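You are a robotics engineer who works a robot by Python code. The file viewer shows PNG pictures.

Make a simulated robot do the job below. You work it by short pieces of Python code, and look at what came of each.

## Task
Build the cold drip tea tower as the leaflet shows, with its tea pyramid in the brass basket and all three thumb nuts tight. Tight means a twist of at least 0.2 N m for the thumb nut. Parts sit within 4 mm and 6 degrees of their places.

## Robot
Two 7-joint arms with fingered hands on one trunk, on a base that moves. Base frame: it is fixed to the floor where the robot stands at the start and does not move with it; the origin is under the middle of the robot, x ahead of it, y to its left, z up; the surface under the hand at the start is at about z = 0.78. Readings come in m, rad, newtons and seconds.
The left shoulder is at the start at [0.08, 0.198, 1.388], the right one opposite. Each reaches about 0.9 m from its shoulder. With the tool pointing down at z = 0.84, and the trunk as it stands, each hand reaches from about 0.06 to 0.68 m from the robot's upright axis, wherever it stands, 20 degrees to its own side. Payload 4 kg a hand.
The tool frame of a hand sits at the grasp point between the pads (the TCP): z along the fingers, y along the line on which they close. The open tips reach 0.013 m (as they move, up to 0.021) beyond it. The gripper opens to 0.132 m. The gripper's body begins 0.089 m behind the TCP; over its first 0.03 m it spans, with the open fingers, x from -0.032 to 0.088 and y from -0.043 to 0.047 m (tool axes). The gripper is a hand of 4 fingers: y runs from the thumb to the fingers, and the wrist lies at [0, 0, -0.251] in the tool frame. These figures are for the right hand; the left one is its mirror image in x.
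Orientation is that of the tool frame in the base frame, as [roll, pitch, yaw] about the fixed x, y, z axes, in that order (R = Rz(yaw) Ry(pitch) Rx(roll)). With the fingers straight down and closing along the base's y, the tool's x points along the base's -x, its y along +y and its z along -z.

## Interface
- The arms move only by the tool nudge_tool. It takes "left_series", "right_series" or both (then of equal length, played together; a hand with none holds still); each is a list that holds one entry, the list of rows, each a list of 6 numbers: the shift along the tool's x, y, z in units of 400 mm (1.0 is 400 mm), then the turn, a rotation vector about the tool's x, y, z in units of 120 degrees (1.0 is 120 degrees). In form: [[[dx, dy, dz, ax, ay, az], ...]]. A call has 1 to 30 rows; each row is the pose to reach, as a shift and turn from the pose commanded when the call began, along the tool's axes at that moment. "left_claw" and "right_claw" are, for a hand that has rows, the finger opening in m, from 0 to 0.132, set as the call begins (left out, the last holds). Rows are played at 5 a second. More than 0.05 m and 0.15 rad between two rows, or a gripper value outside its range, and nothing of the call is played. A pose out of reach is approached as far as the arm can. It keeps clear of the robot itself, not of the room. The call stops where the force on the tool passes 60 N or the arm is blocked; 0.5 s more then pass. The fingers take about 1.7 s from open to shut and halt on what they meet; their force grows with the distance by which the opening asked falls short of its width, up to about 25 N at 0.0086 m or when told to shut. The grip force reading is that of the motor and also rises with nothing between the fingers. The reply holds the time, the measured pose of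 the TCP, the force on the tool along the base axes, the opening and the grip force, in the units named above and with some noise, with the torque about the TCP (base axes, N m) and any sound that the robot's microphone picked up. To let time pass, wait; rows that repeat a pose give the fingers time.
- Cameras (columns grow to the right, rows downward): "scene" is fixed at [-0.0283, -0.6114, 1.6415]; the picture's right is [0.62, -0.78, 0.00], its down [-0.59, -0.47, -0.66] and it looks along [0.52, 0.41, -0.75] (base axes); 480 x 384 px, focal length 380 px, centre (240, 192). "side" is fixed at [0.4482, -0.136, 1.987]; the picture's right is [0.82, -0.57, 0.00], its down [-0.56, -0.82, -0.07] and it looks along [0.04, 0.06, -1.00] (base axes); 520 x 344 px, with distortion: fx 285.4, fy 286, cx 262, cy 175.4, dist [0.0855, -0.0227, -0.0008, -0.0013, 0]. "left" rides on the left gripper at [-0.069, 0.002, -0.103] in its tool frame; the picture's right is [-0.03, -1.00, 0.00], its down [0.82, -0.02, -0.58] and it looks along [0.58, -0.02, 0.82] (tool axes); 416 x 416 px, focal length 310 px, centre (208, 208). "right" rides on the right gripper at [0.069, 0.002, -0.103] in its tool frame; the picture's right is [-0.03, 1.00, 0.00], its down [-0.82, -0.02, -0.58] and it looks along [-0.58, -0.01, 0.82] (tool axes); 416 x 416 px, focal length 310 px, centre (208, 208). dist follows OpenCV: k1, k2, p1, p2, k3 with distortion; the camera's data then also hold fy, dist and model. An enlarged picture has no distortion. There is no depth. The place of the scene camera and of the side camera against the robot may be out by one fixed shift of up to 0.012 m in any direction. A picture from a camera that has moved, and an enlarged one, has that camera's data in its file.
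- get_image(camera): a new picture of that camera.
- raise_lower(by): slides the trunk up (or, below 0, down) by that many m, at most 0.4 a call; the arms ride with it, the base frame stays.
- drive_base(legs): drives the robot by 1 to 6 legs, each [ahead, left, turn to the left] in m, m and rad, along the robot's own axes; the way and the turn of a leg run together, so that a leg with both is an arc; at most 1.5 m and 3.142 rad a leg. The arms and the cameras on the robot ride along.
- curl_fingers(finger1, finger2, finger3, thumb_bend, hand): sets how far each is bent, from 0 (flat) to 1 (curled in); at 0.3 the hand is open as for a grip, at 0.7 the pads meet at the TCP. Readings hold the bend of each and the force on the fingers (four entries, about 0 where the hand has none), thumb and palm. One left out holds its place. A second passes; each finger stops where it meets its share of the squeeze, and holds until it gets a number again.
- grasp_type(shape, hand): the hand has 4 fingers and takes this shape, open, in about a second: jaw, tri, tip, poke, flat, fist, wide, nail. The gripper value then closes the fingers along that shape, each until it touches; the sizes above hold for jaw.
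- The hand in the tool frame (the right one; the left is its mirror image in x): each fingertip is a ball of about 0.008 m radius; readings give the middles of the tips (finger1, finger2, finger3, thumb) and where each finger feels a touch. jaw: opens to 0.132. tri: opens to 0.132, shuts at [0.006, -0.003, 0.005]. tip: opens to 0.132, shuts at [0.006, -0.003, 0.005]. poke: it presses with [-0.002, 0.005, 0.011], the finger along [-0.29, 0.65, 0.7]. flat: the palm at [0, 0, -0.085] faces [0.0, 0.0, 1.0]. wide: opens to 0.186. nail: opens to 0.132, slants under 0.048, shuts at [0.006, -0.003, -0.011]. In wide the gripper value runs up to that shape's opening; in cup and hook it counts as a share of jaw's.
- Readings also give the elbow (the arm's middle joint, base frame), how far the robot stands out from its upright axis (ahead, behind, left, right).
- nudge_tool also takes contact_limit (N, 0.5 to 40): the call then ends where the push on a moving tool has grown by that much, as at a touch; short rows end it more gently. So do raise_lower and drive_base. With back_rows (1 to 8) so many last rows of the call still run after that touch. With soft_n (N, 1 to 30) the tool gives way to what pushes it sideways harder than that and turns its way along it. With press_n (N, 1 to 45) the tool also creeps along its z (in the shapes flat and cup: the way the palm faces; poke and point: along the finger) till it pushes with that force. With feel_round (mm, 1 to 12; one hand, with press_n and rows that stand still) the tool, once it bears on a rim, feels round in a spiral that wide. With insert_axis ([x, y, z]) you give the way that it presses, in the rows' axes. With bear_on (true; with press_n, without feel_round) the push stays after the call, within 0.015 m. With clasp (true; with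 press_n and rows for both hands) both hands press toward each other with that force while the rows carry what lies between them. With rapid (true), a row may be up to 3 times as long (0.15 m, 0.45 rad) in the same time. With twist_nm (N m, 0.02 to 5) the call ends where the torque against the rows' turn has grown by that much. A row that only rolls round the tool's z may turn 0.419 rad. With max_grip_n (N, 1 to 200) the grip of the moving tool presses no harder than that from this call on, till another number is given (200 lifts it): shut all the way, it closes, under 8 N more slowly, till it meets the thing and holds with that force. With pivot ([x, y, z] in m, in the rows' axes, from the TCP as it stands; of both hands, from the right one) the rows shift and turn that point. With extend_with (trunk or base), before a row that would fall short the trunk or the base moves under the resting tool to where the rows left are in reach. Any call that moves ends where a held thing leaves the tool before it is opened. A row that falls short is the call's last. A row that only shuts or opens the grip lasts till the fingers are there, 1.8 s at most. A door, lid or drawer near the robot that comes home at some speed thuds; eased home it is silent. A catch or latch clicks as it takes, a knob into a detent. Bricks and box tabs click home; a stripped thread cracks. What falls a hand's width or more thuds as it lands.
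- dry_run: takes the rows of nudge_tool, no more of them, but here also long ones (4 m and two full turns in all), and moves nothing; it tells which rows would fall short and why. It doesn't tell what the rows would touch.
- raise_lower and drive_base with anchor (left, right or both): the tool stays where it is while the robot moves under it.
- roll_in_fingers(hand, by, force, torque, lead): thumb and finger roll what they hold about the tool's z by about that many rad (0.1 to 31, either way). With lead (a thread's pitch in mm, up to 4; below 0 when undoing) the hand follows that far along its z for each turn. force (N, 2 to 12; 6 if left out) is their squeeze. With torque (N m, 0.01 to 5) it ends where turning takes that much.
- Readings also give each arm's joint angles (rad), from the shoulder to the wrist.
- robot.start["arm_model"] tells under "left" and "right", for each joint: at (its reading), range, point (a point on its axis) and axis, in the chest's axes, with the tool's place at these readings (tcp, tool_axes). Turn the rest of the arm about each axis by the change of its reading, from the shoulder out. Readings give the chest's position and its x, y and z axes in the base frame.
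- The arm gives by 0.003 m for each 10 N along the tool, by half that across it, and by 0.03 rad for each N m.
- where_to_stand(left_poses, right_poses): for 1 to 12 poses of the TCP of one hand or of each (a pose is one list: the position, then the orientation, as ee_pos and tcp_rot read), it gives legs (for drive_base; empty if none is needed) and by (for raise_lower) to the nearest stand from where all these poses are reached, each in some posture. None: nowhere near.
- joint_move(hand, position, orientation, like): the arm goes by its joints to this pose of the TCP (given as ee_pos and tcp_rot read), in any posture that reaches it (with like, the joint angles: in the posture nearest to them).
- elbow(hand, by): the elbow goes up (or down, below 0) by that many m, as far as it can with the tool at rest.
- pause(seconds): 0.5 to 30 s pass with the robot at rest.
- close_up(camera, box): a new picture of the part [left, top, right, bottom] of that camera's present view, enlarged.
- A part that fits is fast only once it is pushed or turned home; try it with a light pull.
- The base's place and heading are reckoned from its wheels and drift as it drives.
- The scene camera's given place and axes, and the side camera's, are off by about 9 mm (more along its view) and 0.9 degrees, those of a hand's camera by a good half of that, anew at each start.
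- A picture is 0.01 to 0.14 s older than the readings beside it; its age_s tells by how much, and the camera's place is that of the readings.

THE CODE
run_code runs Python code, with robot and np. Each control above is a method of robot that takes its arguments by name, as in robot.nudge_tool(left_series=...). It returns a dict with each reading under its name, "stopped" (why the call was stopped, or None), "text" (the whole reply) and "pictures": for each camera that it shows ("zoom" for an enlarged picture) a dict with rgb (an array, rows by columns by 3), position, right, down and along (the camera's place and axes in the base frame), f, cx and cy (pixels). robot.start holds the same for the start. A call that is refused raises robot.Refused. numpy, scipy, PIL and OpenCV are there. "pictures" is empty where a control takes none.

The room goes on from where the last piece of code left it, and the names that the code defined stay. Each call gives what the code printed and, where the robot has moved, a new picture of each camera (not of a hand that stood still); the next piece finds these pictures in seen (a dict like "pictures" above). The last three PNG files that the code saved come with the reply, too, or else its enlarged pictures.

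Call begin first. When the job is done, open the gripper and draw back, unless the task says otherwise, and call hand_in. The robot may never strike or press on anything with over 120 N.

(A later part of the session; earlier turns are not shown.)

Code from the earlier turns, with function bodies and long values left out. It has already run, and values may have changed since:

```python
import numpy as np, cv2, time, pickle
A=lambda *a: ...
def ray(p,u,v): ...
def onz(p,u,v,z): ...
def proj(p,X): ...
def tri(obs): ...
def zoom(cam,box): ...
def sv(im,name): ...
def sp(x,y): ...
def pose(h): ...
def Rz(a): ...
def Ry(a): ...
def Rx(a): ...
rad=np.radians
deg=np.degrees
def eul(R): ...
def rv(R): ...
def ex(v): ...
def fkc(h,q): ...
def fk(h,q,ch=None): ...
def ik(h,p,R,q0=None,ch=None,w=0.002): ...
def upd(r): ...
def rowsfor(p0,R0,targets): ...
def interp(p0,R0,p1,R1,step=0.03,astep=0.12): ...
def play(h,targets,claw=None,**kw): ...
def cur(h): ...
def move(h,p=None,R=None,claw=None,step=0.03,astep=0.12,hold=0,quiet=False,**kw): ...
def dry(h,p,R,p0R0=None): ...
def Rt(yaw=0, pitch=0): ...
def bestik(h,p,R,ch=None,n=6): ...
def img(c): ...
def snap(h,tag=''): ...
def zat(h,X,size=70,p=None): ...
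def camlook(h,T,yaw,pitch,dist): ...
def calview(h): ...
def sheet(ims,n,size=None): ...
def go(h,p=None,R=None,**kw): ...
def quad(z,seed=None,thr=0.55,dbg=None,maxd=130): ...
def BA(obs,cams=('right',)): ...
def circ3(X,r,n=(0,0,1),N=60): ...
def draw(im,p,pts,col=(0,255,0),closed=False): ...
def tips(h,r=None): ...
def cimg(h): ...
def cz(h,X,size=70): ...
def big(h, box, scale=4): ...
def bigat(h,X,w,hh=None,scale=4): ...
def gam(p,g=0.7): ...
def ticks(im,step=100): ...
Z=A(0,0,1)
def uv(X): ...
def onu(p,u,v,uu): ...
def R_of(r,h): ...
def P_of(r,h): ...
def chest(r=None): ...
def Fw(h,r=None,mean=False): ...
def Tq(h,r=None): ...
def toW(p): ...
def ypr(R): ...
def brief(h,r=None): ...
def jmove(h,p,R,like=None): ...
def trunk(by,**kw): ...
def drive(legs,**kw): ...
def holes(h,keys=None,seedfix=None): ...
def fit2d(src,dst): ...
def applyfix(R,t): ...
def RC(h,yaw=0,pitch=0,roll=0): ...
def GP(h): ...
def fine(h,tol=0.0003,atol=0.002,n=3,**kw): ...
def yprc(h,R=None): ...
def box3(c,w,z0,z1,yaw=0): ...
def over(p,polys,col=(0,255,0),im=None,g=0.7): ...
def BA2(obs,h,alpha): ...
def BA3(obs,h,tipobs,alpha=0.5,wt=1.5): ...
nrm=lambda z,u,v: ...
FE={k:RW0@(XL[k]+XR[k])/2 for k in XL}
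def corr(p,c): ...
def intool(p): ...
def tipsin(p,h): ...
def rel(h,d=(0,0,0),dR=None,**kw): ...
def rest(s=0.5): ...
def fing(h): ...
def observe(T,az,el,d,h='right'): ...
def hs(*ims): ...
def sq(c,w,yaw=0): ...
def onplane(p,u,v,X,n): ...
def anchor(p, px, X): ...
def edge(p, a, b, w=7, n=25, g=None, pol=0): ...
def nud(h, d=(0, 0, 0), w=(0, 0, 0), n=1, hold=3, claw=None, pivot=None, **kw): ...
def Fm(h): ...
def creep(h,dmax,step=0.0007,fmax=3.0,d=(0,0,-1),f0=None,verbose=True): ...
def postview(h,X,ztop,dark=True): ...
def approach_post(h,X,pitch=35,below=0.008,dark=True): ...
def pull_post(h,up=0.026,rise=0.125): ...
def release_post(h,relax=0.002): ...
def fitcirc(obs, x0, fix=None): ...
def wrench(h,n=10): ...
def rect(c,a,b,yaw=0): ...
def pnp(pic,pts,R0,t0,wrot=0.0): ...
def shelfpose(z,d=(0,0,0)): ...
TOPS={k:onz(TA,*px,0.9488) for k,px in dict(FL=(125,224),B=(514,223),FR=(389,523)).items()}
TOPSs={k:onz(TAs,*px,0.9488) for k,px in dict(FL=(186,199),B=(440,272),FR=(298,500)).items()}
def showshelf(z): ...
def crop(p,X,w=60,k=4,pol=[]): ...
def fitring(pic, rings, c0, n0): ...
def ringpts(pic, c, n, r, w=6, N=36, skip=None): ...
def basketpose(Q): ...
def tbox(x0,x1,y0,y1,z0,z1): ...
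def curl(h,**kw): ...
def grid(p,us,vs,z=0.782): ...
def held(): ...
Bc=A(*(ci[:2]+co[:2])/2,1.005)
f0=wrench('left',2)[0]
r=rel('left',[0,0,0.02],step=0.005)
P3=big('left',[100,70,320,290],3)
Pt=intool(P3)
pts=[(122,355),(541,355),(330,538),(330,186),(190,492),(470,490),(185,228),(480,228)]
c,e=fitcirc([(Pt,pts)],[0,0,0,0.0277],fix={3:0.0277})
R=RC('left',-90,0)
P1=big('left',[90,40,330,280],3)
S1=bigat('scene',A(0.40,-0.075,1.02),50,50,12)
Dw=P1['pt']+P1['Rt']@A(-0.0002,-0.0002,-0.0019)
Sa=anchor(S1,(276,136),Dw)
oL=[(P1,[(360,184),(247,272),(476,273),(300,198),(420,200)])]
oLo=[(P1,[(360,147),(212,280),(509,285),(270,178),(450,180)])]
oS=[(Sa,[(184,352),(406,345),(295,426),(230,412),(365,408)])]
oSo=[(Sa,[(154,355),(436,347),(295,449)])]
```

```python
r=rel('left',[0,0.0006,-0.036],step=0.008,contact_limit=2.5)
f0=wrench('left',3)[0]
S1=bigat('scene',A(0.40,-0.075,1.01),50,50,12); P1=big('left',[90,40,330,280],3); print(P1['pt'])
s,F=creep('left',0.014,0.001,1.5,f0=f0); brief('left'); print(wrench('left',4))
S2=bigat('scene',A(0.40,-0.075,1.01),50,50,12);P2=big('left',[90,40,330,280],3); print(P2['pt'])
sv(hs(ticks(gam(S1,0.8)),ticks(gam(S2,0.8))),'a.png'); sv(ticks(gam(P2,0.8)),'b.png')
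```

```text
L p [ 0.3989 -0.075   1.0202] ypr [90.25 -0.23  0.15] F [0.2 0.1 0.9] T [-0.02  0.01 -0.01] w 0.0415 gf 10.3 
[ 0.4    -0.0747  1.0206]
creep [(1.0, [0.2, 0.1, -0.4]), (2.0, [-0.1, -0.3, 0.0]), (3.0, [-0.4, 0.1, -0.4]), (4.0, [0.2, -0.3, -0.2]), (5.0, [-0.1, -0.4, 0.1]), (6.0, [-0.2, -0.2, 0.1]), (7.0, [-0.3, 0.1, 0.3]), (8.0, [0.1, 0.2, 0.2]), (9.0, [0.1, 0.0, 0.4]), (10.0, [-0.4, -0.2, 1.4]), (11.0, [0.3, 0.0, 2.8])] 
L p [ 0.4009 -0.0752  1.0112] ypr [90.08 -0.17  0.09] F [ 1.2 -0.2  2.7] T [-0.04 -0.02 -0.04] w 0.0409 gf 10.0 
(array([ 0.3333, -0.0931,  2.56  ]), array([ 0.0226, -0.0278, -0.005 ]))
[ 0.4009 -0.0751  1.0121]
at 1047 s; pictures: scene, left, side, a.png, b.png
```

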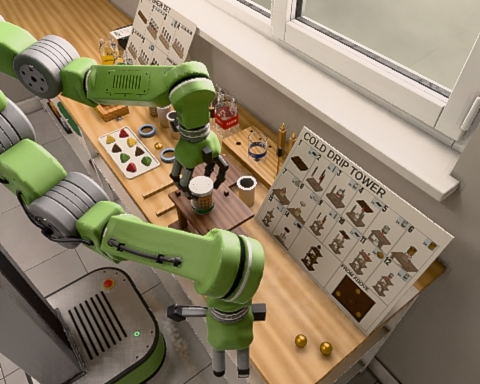

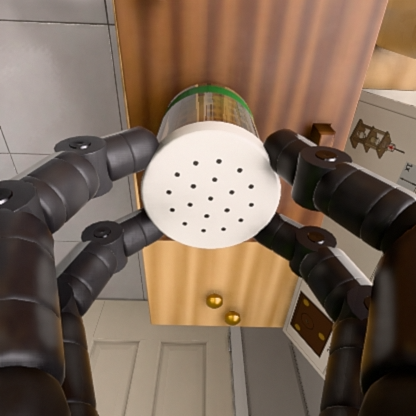

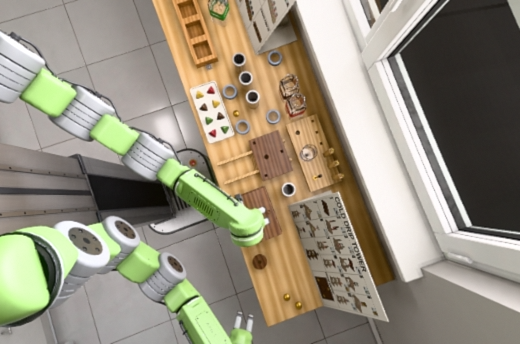

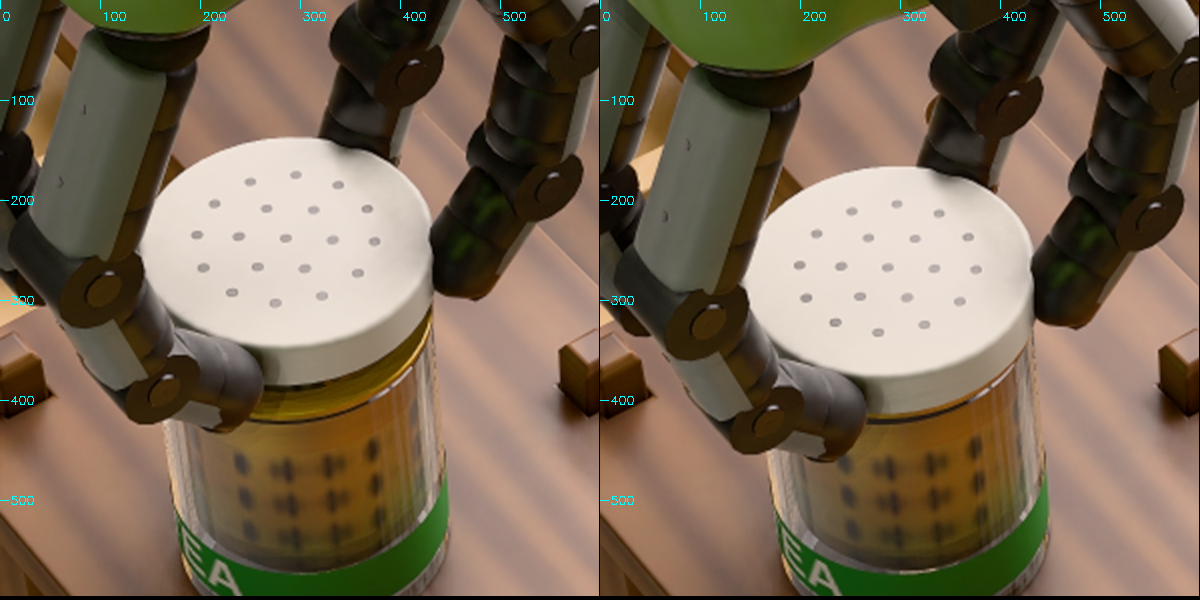

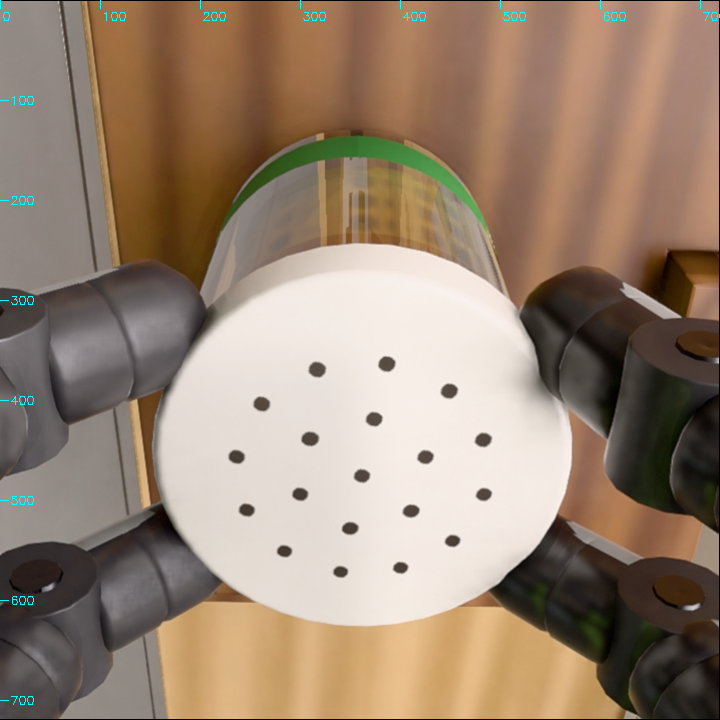

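```python
nud('left',[0,0,0.001]); move('left',claw=0.064,hold=4,quiet=True)
go('left',cur('left')[0]+A(0,0,0.035),step=0.012,quiet=True)
go('left',A(0.40,0.02,1.065),RC('left',-90,25),step=0.025,max_grip_n=200); rest(0.5)
S2=bigat('scene',A(0.40,-0.075,1.0),50,50,12);P2=bigat('left',A(0.40,-0.075,0.99),150,150,4)
sv(hs(ticks(gam(S2,0.8)),ticks(gam(P2,0.8))),'a.png')
```

```text
L p [0.3978 0.0181 1.0664] ypr [ 89.96 -25.04  -0.21] F [-0.8 -0.3  0.3] T [0.03 0.02 0.  ] w 0.064 gf 0.1
at 1054 s; pictures: scene, left, side, a.png
```

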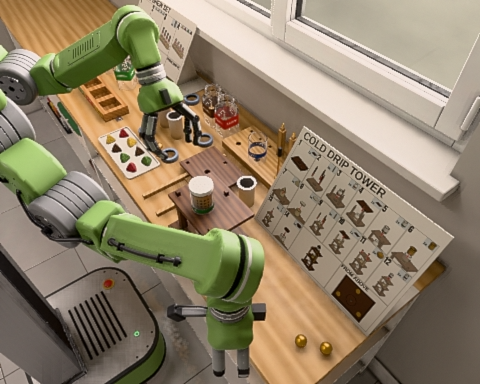

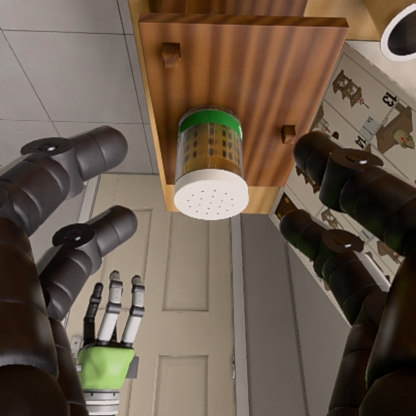

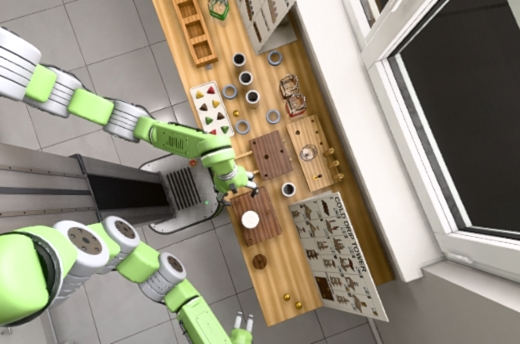

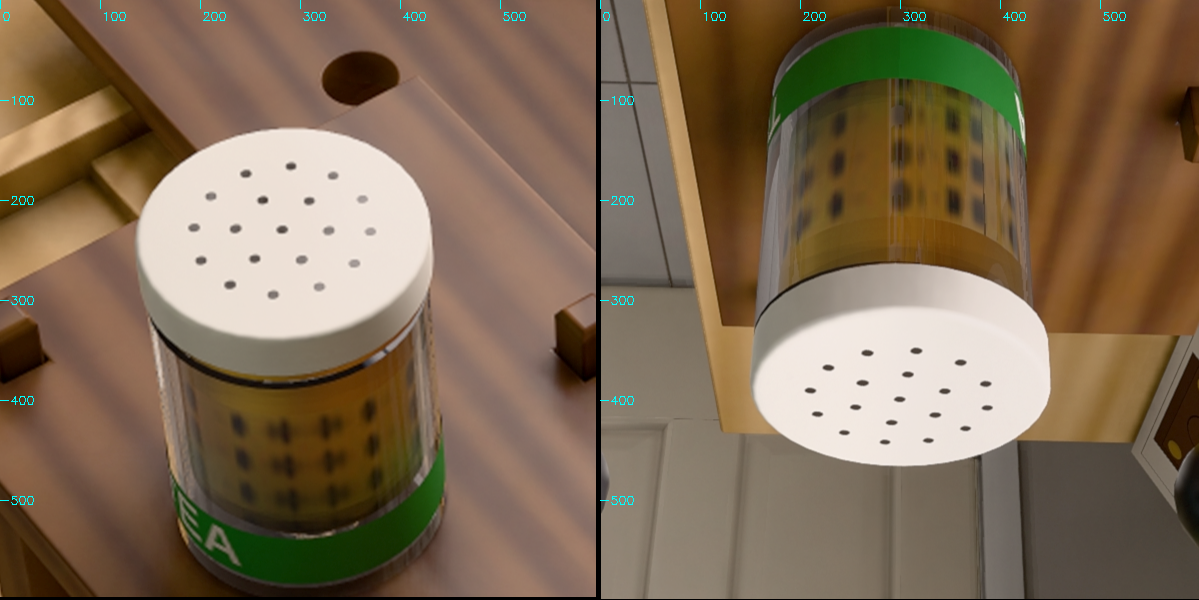

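```python
dotsT=[(288,278),(358,273),(419,301),(453,351),(453,405),(421,452),(369,479),(309,482),(253,461),(215,419),(206,365),(231,312)]
Q=np.array([onz(Pt,*q,-0.0019) for q in dotsT]); rd=np.linalg.norm(Q[:,:2]-Q[:,:2].mean(0),axis=1).mean(); print('dot ring r',rd)
dL=[(867,353),(916,350),(961,362),(986,384),(987,408),(965,428),(928,440),(885,441),(844,432),(817,414),(810,390),(828,367)]
dL=[(a-600,b) for a,b in dL]
c,n,e=fitring(P2,[(rd,0,dL),(0.0277,0,[(302,465),(152,390),(450,392)])],A(0.40,-0.075,1.014),Z); print('left',c,n,deg(np.arccos(n[2])),e)
dS=[(246,173),(291,166),(333,175),(362,199),(370,231),(354,263),(319,287),(273,294),(230,285),(201,260),(194,228),(211,196)]
c2,n2,e=fitring(S2,[(rd,0,dS)],A(0.40,-0.075,1.014),Z); print('scene',c2,n2,deg(np.arccos(n2[2])),e)
G2=bigat('side',A(0.40,-0.075,1.0),40,40,12)
im=over(P2,[circ3(A(c[0],c[1],c[2]-0.010),0.0277,Z),circ3(A(c[0],c[1],c[2]-0.013),0.0267,Z),circ3(A(c[0],c[1],0.943),0.0267,Z)],g=0.8)
sv(hs(im,gam(G2,0.9)),'a.png')
```

```text
dot ring r 0.016784709324265703
left [ 0.4002 -0.0732  1.0137] [ 0.0051 -0.0114  0.9999] 0.7146348381574591 0.6095237701578583
scene [ 0.4013 -0.0685  1.0135] [-0.003   0.0051  1.    ] 0.3408415835020085 0.12183905800758343
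at 1054 s; pictures: a.png
```

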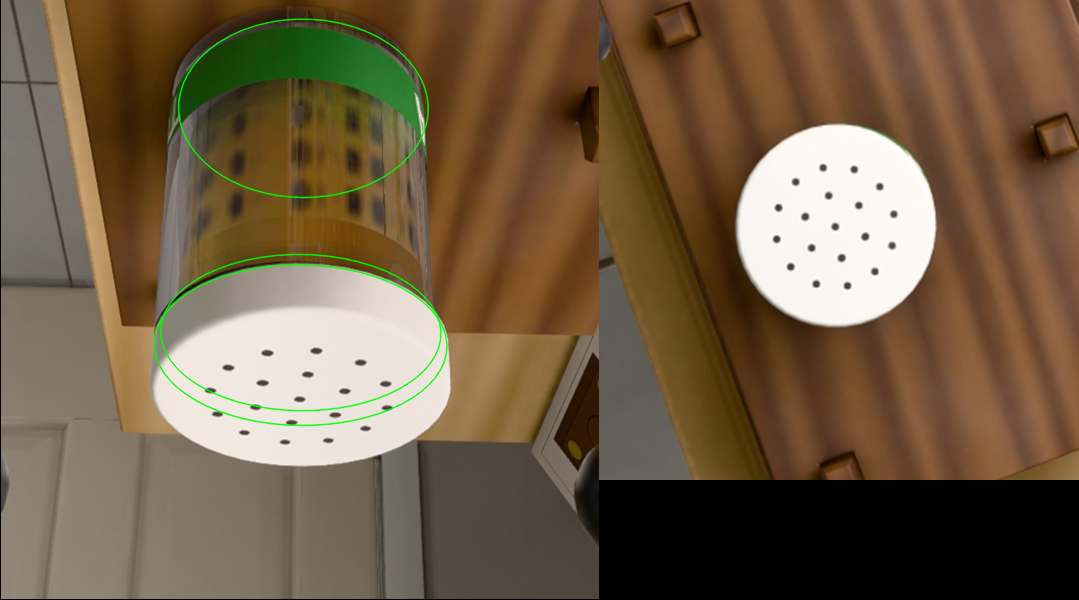

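```python
go('left',A(0.50,0.30,1.09),RC('left',-30,25),step=0.04)
r=drive([[0,-0.2,0]]); brief('left'); brief('right'); print(chest())
go('left',A(0.50,0.12,1.03),RC('left',0,0),claw=0.1,step=0.04); rest(0.5)
H=holes('left',['s2FL','s2FR','s2B'])
for k,z,px,X in H: print(k,X,FE[k],X-FE[k])
```

```text
L p [0.4974 0.2967 1.0919] ypr [149.55 -25.32  -0.03] F [ 0.6  0.9 -0.3] T [-0.02 -0.01 -0.02] w 0.064 gf 0.1 
odo [-0.002, -0.0078, -0.24] None
L p [0.4993 0.0946 1.0913] ypr [149.9  -25.21  -0.32] F [-0.4 -0.1  0.9] T [0.03 0.02 0.  ] w 0.064 gf 0.0 
R p [ 0.2584 -0.6029  0.9864] ypr [-34.09  -0.17   0.15] F [-1.   0.3  0.3] T [0.   0.02 0.  ] w 0.0578 gf 0.0 
(array([ 0.0022, -0.0108,  1.4332]), array([[ 1.    , -0.0097,  0.0014],
       [ 0.0097,  1.    , -0.003 ],
       [-0.0013,  0.0029,  1.    ]]))
L p [0.5002 0.1216 1.0317] ypr [-179.85   -0.      0.32] F [0.4 0.  0. ] T [-0.    0.02  0.  ] w 0.0985 gf 0.0 
s2FL [0.5114 0.2075 0.8088] [0.5114 0.206  0.8088] [0.     0.0015 0.    ]
s2FR [0.5116 0.064  0.8093] [0.5101 0.0626 0.8093] [0.0014 0.0015 0.    ]
at 1061 s; pictures: scene, right, left, side, 2634_zoom.png, 2635_zoom.png, 2636_zoom.png
```

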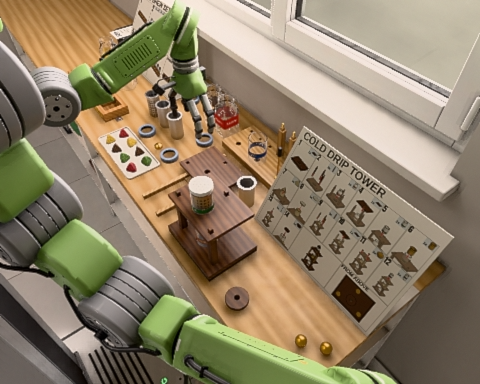

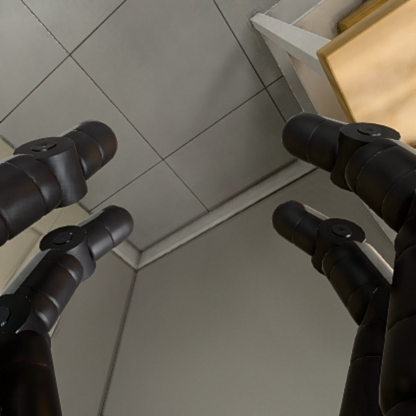

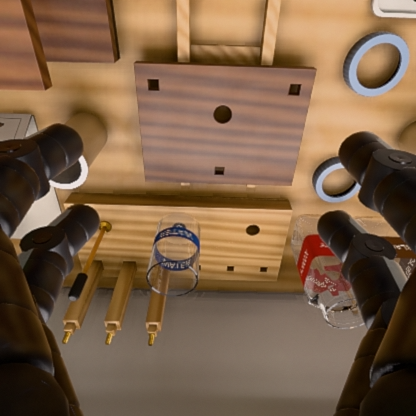

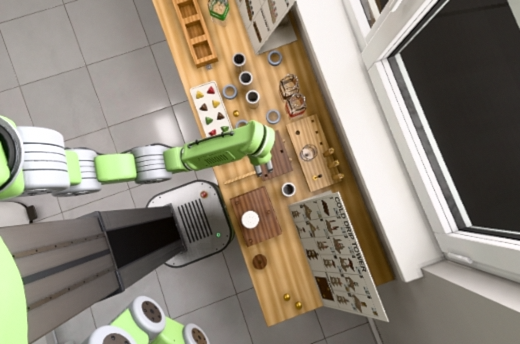

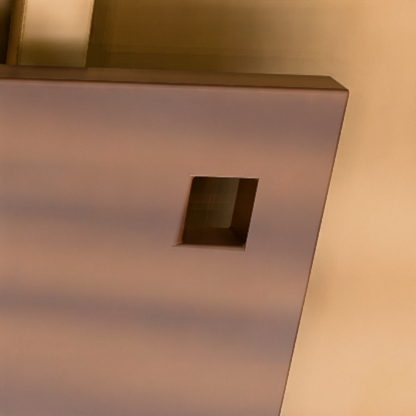

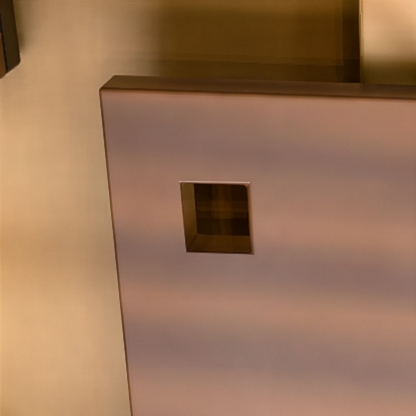

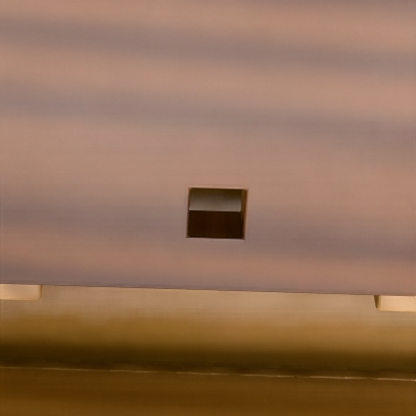

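```python
R=RC('left',-89.55,35)
for k in ('bFR','bB','bFL'):
    G=A(FE[k][0],FE[k][1],1.075); print(k,dry('left',G-R@GP('left'),R)[:260].split('\n')[0])
go('left',A(0.58,0.06,1.10),RC('left',0,35),step=0.04,quiet=True)
trunk(-0.11); brief('right')
go('left',A(0.70,0.035,0.985),RC('left',0,35),claw=0.028,step=0.03); rest(0.5)
P1=bigat('left',A(0.772,0.01,0.87),260,260,3)
LP={'L1':A(0.772,0.058,0.909),'L2':A(0.772,0.008,0.909),'L3':A(0.772,-0.042,0.909)}
pol=[]
for X in LP.values(): pol+=box3(X,0.018,0.8075,0.909,-0.5)+box3(X,0.010,0.909,0.9195,-0.5)
sv(ticks(over(P1,pol)),'a.png')
```

```text
bFR every row is in reach
bB every row is in reach
bFL every row is in reach
chest [ 0.0025 -0.0078  1.3258] None
R p [ 0.2573 -0.6001  0.878 ] ypr [-34.09  -0.06   0.15] F [0.1 0.  0.8] T [-0.    0.02 -0.02] w 0.0578 gf 0.1 
L p [0.7011 0.0343 0.9875] ypr [179.92 -35.07   0.21] F [-0.1 -0.5 -0.4] T [ 0.02  0.   -0.01] w 0.0286 gf 0.1
at 1067 s; pictures: scene, right, left, side, a.png
```

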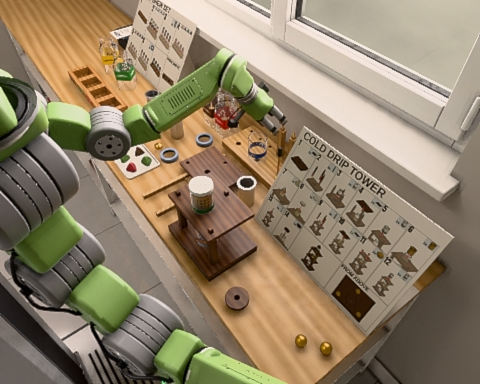

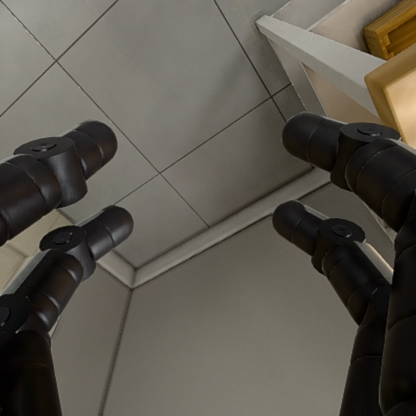

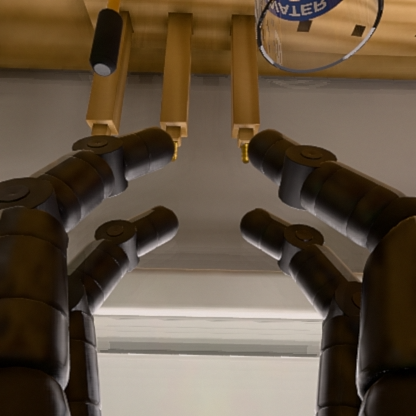

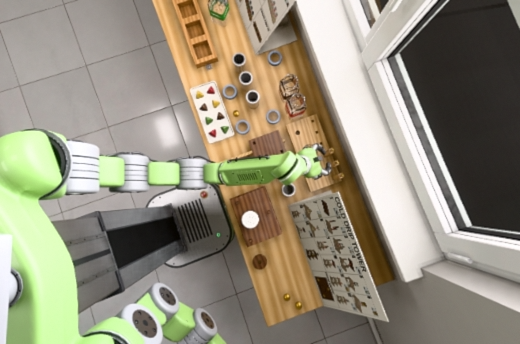

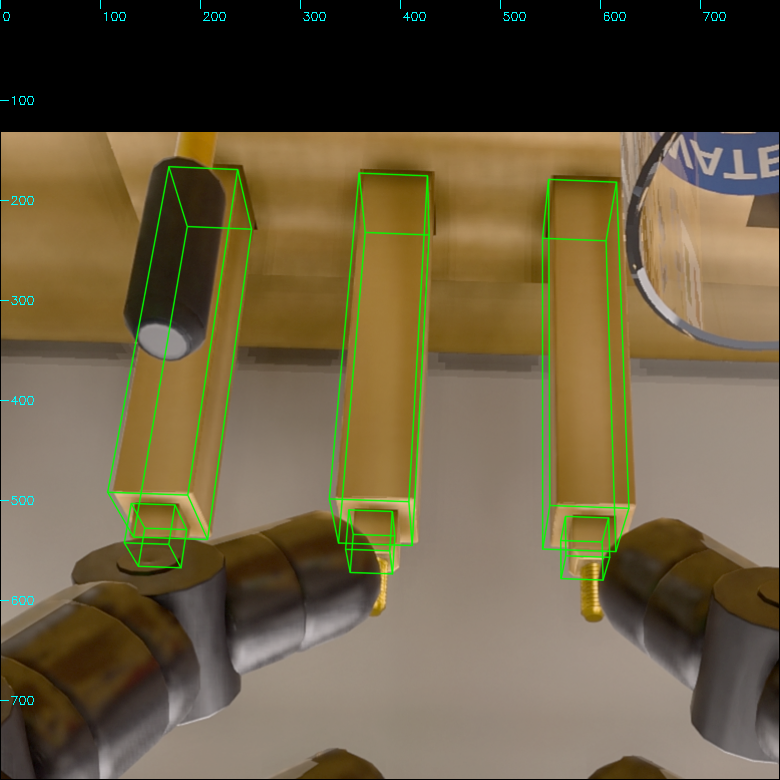

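```python
for k in LP: LP[k]=LP[k]+A(0,0.0013,0)
approach_post('left',LP['L1'],dark=False)
```

```text
post v (low,top) 0.059732415894462806 0.060003528586401844 width 0.017869588095737986 0.017976004247700926 grip [0.7608 0.059  0.9165]
move [ 0.0112  0.001  -0.0155]
L p [0.7837 0.061  0.9145] ypr [-179.51  -34.84    0.03] F [ 0.3  0.8 -0.6] T [ 0.   -0.02  0.02] w 0.0288 gf 0.0 
post v (low,top) 0.06033414378283908 0.060661839517919244 width 0.01788872829109634 0.01798495887785201 grip [0.7718 0.0609 0.8997]
at 1075 s; pictures: scene, left, side, a.png
```

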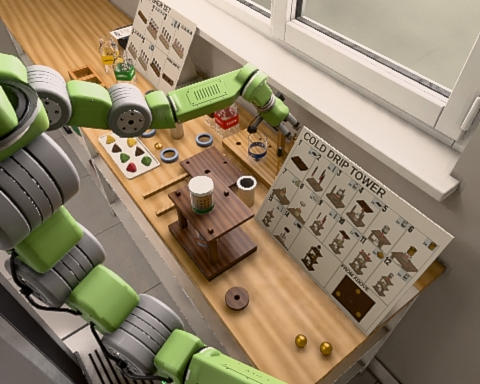

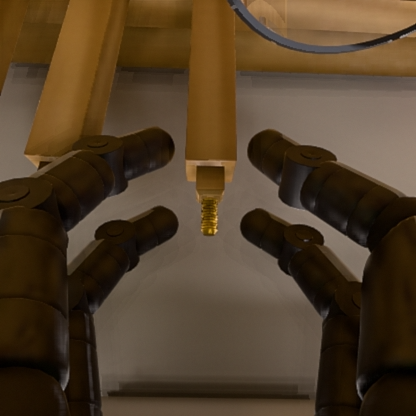

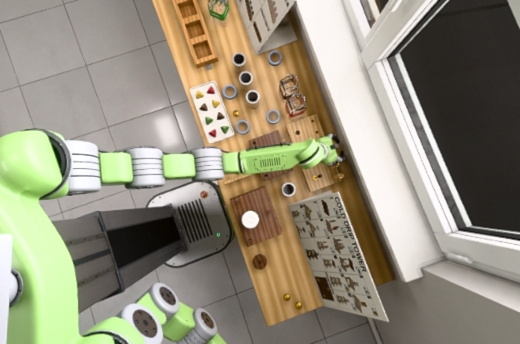

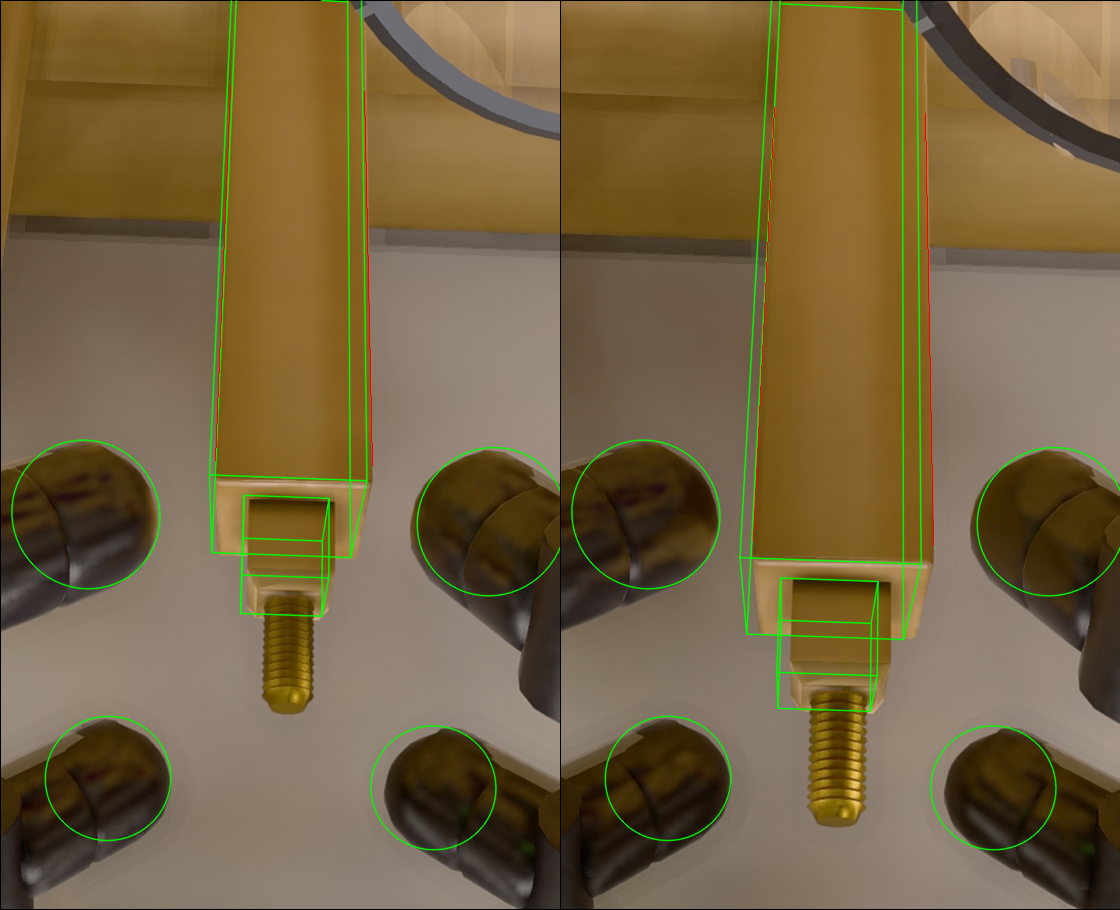

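```python
pull_post('left',up=0.030,rise=0.125); fing('left')
rest(0.5)
G=pose('left')[0]+pose('left')[1]@GP('left'); print(G)
S1=bigat('scene',G-0.045*Z,80,80,7); sv(ticks(gam(S1,0.8)),'a.png')
```

```text
L p [0.7835 0.0609 0.9146] ypr [-179.57  -35.07    0.03] F [-0.2  0.  -0.3] T [ 0.04  0.01 -0.05] w 0.0134 gf 22.5 
  ff [20.9, 0.0, 0.1, 0.0, 20.9, 0.0] tips [[-0.0183, 0.0142, 0.0036], [0.0177, 0.0055, 0.0013], [0.0182, -0.0047, 0.0017], [-0.0195, -0.0147, 0.004]] {'left_touch': [[-0.0176, 0.0092, 0.0042], None, None, [-0.0188, -0.009, 0.0039]]}
L p [0.7837 0.0599 0.9446] ypr [-179.62  -35.07    0.03] F [ 0.  -0.5 -0.2] T [ 0.   -0.02  0.01] w 0.0132 gf 21.2 
L p [0.7602 0.0616 0.9477] ypr [-179.57  -35.07    0.15] F [-0.1  1.1  0. ] T [-0.04 -0.02 -0.01] w 0.0132 gf 21.1 
L p [0.7584 0.0587 1.0733] ypr [-179.62  -35.07    0.03] F [-0.6 -0.1 -0.5] T [-0.02  0.05  0.02] w 0.0132 gf 21.0 
  ff [20.0, 0.0, 0.1, 0.0, 20.0, 0.0] tips [[-0.0183, 0.0142, 0.0036], [0.0182, 0.005, 0.0029], [0.0182, -0.0047, 0.0017], [-0.0176, -0.0146, 0.0041]] {'left_touch': [[-0.0185, 0.0089, 0.0035], None, None, [-0.0181, -0.0085, 0.0042]]}
[0.7465 0.0585 1.0587]
at 1083 s; pictures: scene, left, side, a.png
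```

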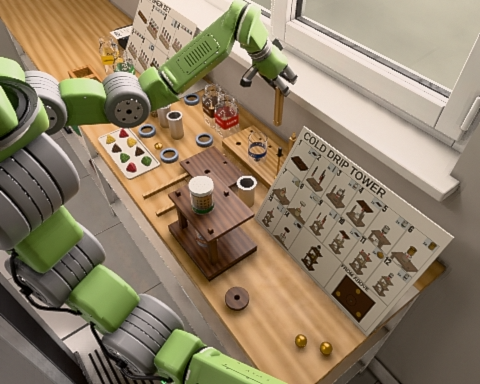

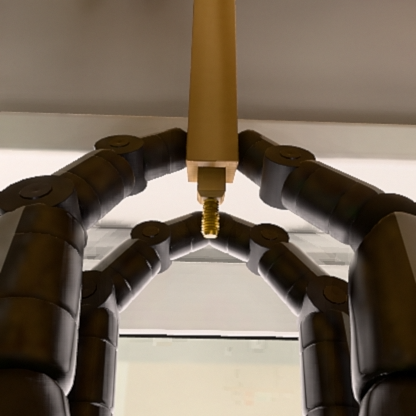

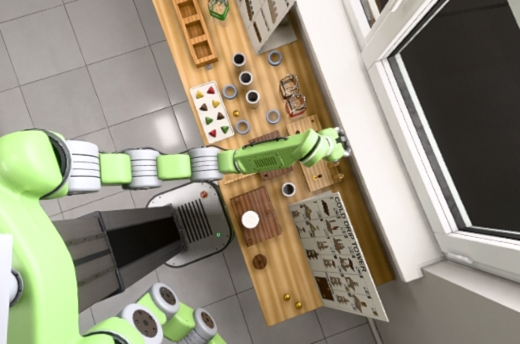

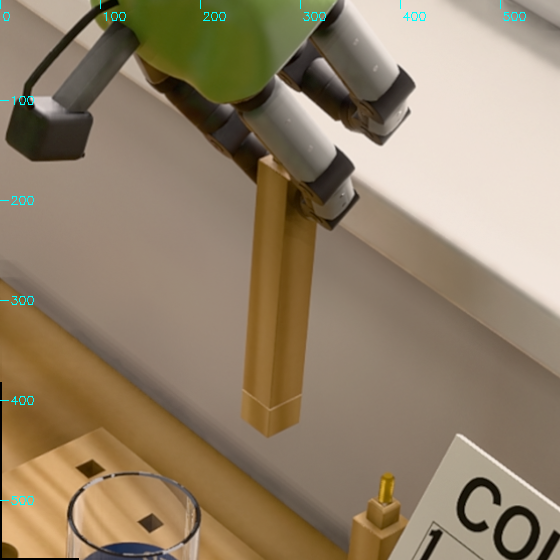

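```python
cn=G+A(-0.009,-0.009,0)
b=onplane(S1,269,437,cn,(0.6,0.8,0)); t=onplane(S1,272,170,cn,(0.6,0.8,0)); print(b,t,t[2]-b[2], 'G-b',G[2]-b[2])
print(TOPS,TOPSs)
go('left',A(0.68,0.06,1.09),step=0.03,quiet=True)
trunk(0.10); brief('left')
R=RC('left',-89.55,35)
def Gp(x,y,z,R): return A(x,y,z)-R@GP('left')
R1=RC('left',-45,35)
go('left',Gp(0.56,-0.05,1.14,R1),R1,step=0.03,quiet=True)
go('left',Gp(0.47,-0.16,1.11,R),R,step=0.03,quiet=True)
go('left',Gp(0.3732,-0.148,1.09,R),R,step=0.02); rest(0.5)
S1=bigat('scene',A(0.3732,-0.146,1.0),90,90,7); sv(ticks(gam(S1,0.8)),'a.png')
```

```text
[0.739  0.0484 0.9438] [0.7321 0.0536 1.073 ] 0.12920932722811462 G-b 0.11487589999531866
{'FL': array([ 0.3718, -0.0008,  0.9488]), 'B': array([ 0.4684, -0.0727,  0.9488]), 'FR': array([ 0.3731, -0.1446,  0.9488])} {'FL': array([ 0.3721, -0.0024,  0.9488]), 'B': array([ 0.468 , -0.073 ,  0.9488]), 'FR': array([ 0.373 , -0.1457,  0.9488])}
chest [ 0.0028 -0.0076  1.4209] None
L p [0.6775 0.0587 1.1886] ypr [-179.85  -35.07   -0.15] F [ 0.   0.  -1.1] T [-0.04 -0.01  0.01] w 0.0132 gf 21.3 
L p [ 0.3739 -0.1594  1.1032] ypr [ 90.31 -34.84   0.15] F [0.3 0.2 0.7] T [-0.01  0.01  0.  ] w 0.0125 gf 18.9
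at 1091 s; pictures: scene, right, left, side, a.png
```

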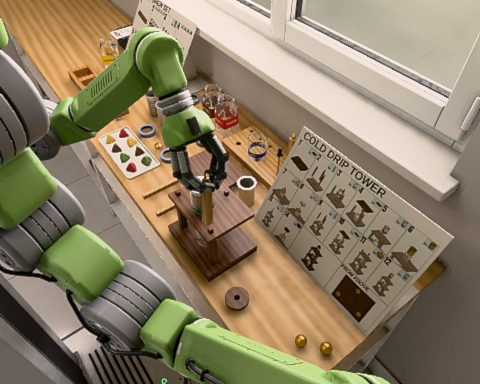

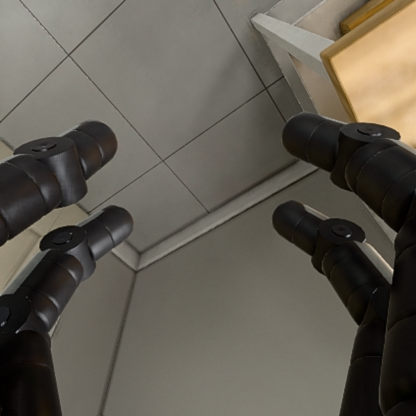

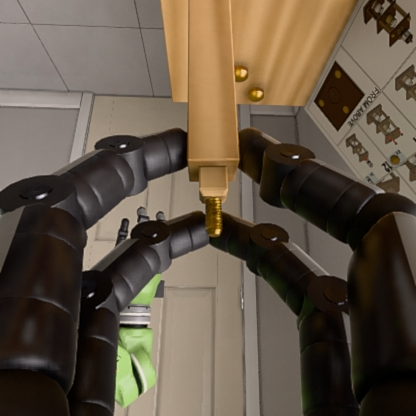

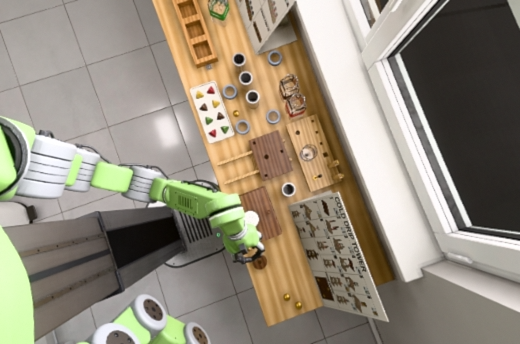

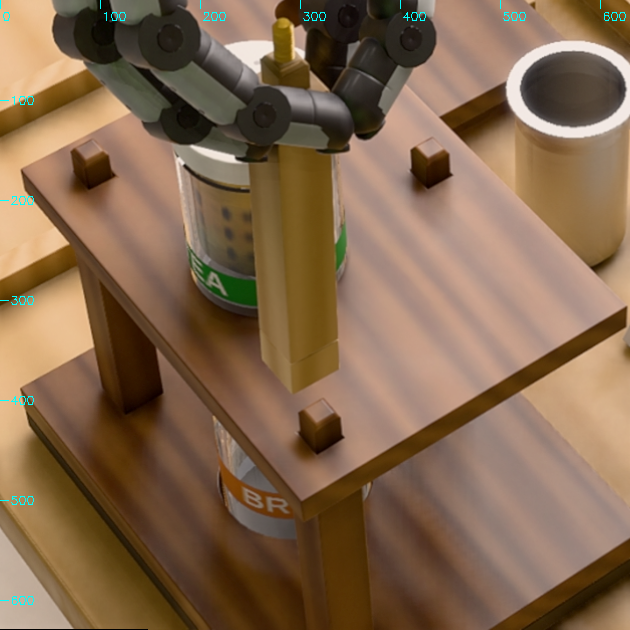

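```python
def footview(k,z,scale=16,w=40):
    X=TOPS[k]; S=bigat('scene',A(X[0],X[1],0.955),w,w,scale)
    pol=box3(X,0.010,0.935,0.9488,0.45)
    im=over(S,pol,g=0.75); 
    for q in [sq(A(X[0],X[1],z),0.018,0.45)]: draw(im,S,q,(255,0,0))
    return S,ticks(im,50)
r=rel('left',[0,0,-0.018],step=0.006,contact_limit=2.5); rest(0.5)
G=pose('left')[0]+pose('left')[1]@GP('left'); print(G)
S,im=footview('FR',G[2]-0.115); sv(im,'a.png')
```

```text
L p [ 0.3733 -0.1603  1.0869] ypr [ 90.31 -34.84   0.15] F [-0.3  0.1 -1. ] T [0.01 0.   0.01] w 0.0124 gf 18.1 
[ 0.3732 -0.1483  1.0725]
at 1093 s; pictures: scene, left, side, a.png
```

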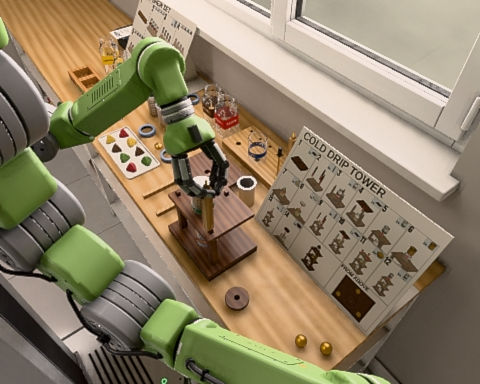

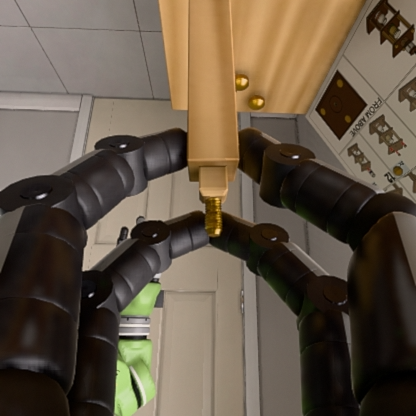

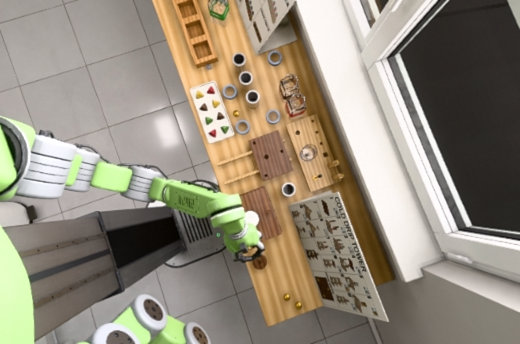

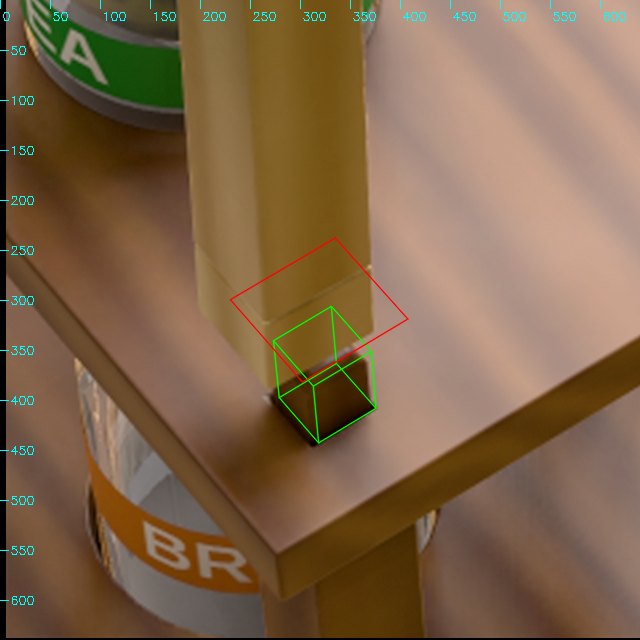

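```python
p,R=observe(A(0.373,-0.146,0.985),90,15,0.25); print(p,yprc('right',R))
go('right',A(0.30,-0.50,1.03),RC('right',30,20),claw=0.132,step=0.04,quiet=True)
go('right',p,R,step=0.035); rest(0.5)
Q=bigat('right',A(0.373,-0.146,0.995),150,220,4)
sv(ticks(gam(Q,0.75),50),'a.png')
```

```text
[ 0.3716 -0.2677  1.0143] [90.  39.7  0. ]
R p [ 0.3699 -0.2666  1.0138] ypr [89.91 39.71  0.21] F [1.1 0.4 0.3] T [0.03 0.02 0.  ] w 0.1317 gf 0.0
at 1099 s; pictures: scene, right, side, a.png
```

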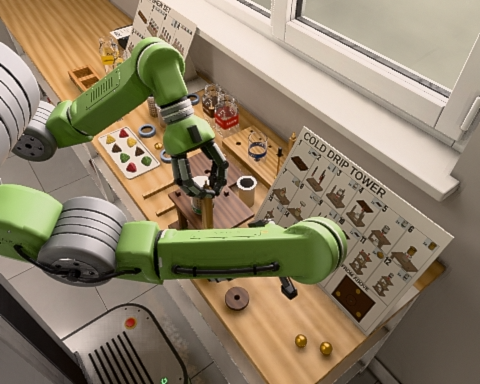

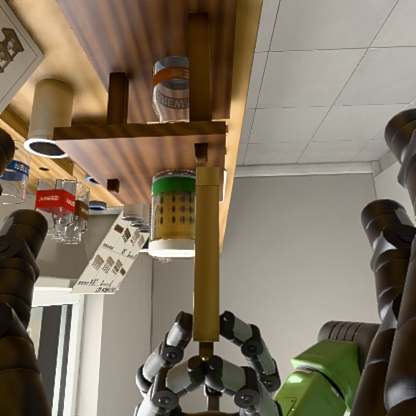

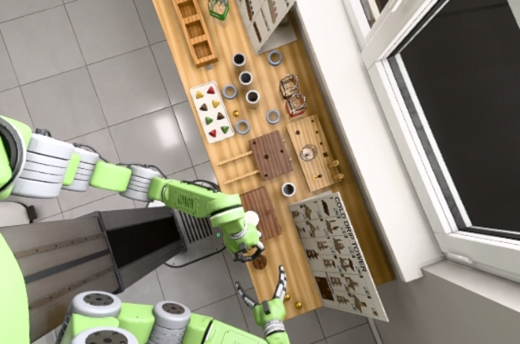

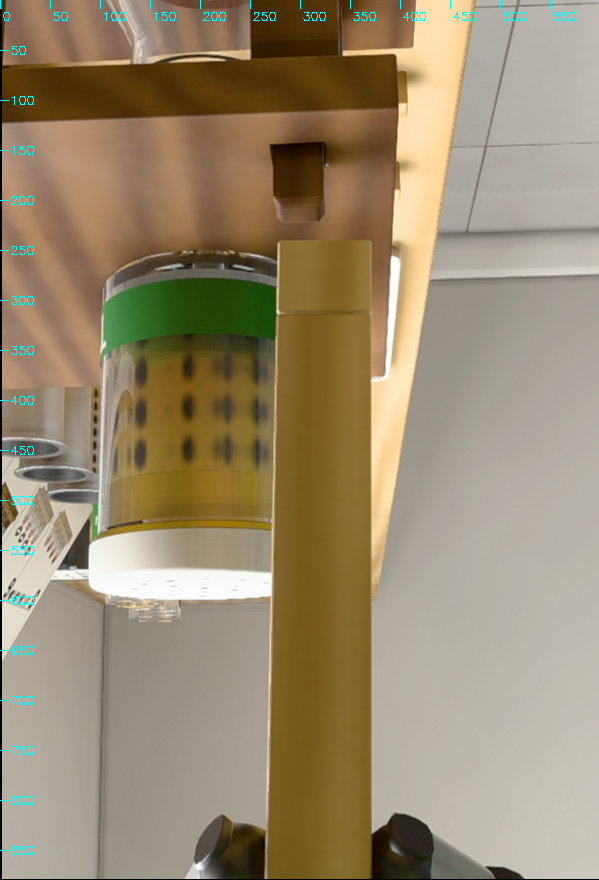

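```python
X=A(0.3732,-0.146,0.9488)
Qa=anchor(Q,(298,143.5),A(X[0],X[1]-0.0052,0.935))
vv=A(0,-0.157,0); n=(0,1,0)
f=[onplane(Qa,*q,vv,n) for q in [(279,240),(371,240),(266,850),(372,850)]]
print(np.array(f)); lo=(f[0]+f[1])/2; hi=(f[2]+f[3])/2; print('foot',lo,'tilt deg (top toward +u)',deg(np.arctan2(hi[0]-lo[0],hi[2]-lo[2])))
print('tenon top',onplane(Qa,299,221,A(0,X[1]+0.004,0),n), 'dark post',[onplane(Qa,*q,A(0,X[1]-0.009,0),n) for q in [(251,10),(340,10)]])
Sa=anchor(S,(316,446),A(X[0]-0.0055,X[1]-0.0055,0.935))
cs=[onz(Sa,*q,lo[2]) for q in [(199,308),(272,392),(374,332)]]; print(np.array(cs),'centre',(cs[0]+cs[2])/2)
print('G',G,yprc('left'))
```

```text
[[ 0.377  -0.157   0.958 ]
 [ 0.3595 -0.157   0.9586]
 [ 0.3808 -0.157   1.0677]
 [ 0.3631 -0.157   1.0681]]
foot [ 0.3682 -0.157   0.9583] tilt deg (top toward +u) 1.9274987007876392
tenon top [ 0.3736 -0.142   0.9477] dark post [array([ 0.3821, -0.155 ,  0.9069]), array([ 0.364 , -0.155 ,  0.9076])]
[[ 0.3596 -0.1364  0.9583]
 [ 0.3597 -0.1547  0.9583]
 [ 0.3769 -0.1547  0.9583]] centre [ 0.3682 -0.1455  0.9583]
G [ 0.3732 -0.1483  1.0725] [-89.69  34.84  -0.15]
at 1099 s; pictures: none, as the robot has not moved
```

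```python
def Gc(h='left'): p,R=cur(h); return p+R@GP(h)
nud('left',[0.0008,-0.0004,-0.006],w=[0,-rad(2.1),0],pivot=Gc(),n=3); brief('left')
def twoview(k,zf):
    X=TOPS[k]; S=bigat('scene',A(X[0],X[1],0.975),40,56,15)
    Xr=A(FE[k][0],FE[k][1],0.9488); Q=bigat('right',A(Xr[0],Xr[1],0.975),80,140,6)
    return S,Q
S,Q=twoview('FR',0) if False else (None,None)
def twoview(k):
    X=TOPS[k]; S=bigat('scene',A(X[0],X[1],0.975),40,56,15)
    Q=bigat('right',A(X[0],X[1],0.975),80,140,6)
    sv(hs(ticks(gam(S,0.75),50),ticks(gam(Q,0.75),50)),'a.png'); return S,Q
S,Q=twoview('FR')
```

```text
L p [ 0.3732 -0.1594  1.0791] ypr [ 88.93 -35.29  -2.1 ] F [ 0.3 -0.9 -0.5] T [0.01 0.   0.01] w 0.0121 gf 18.0
at 1100 s; pictures: scene, left, side, a.png
```

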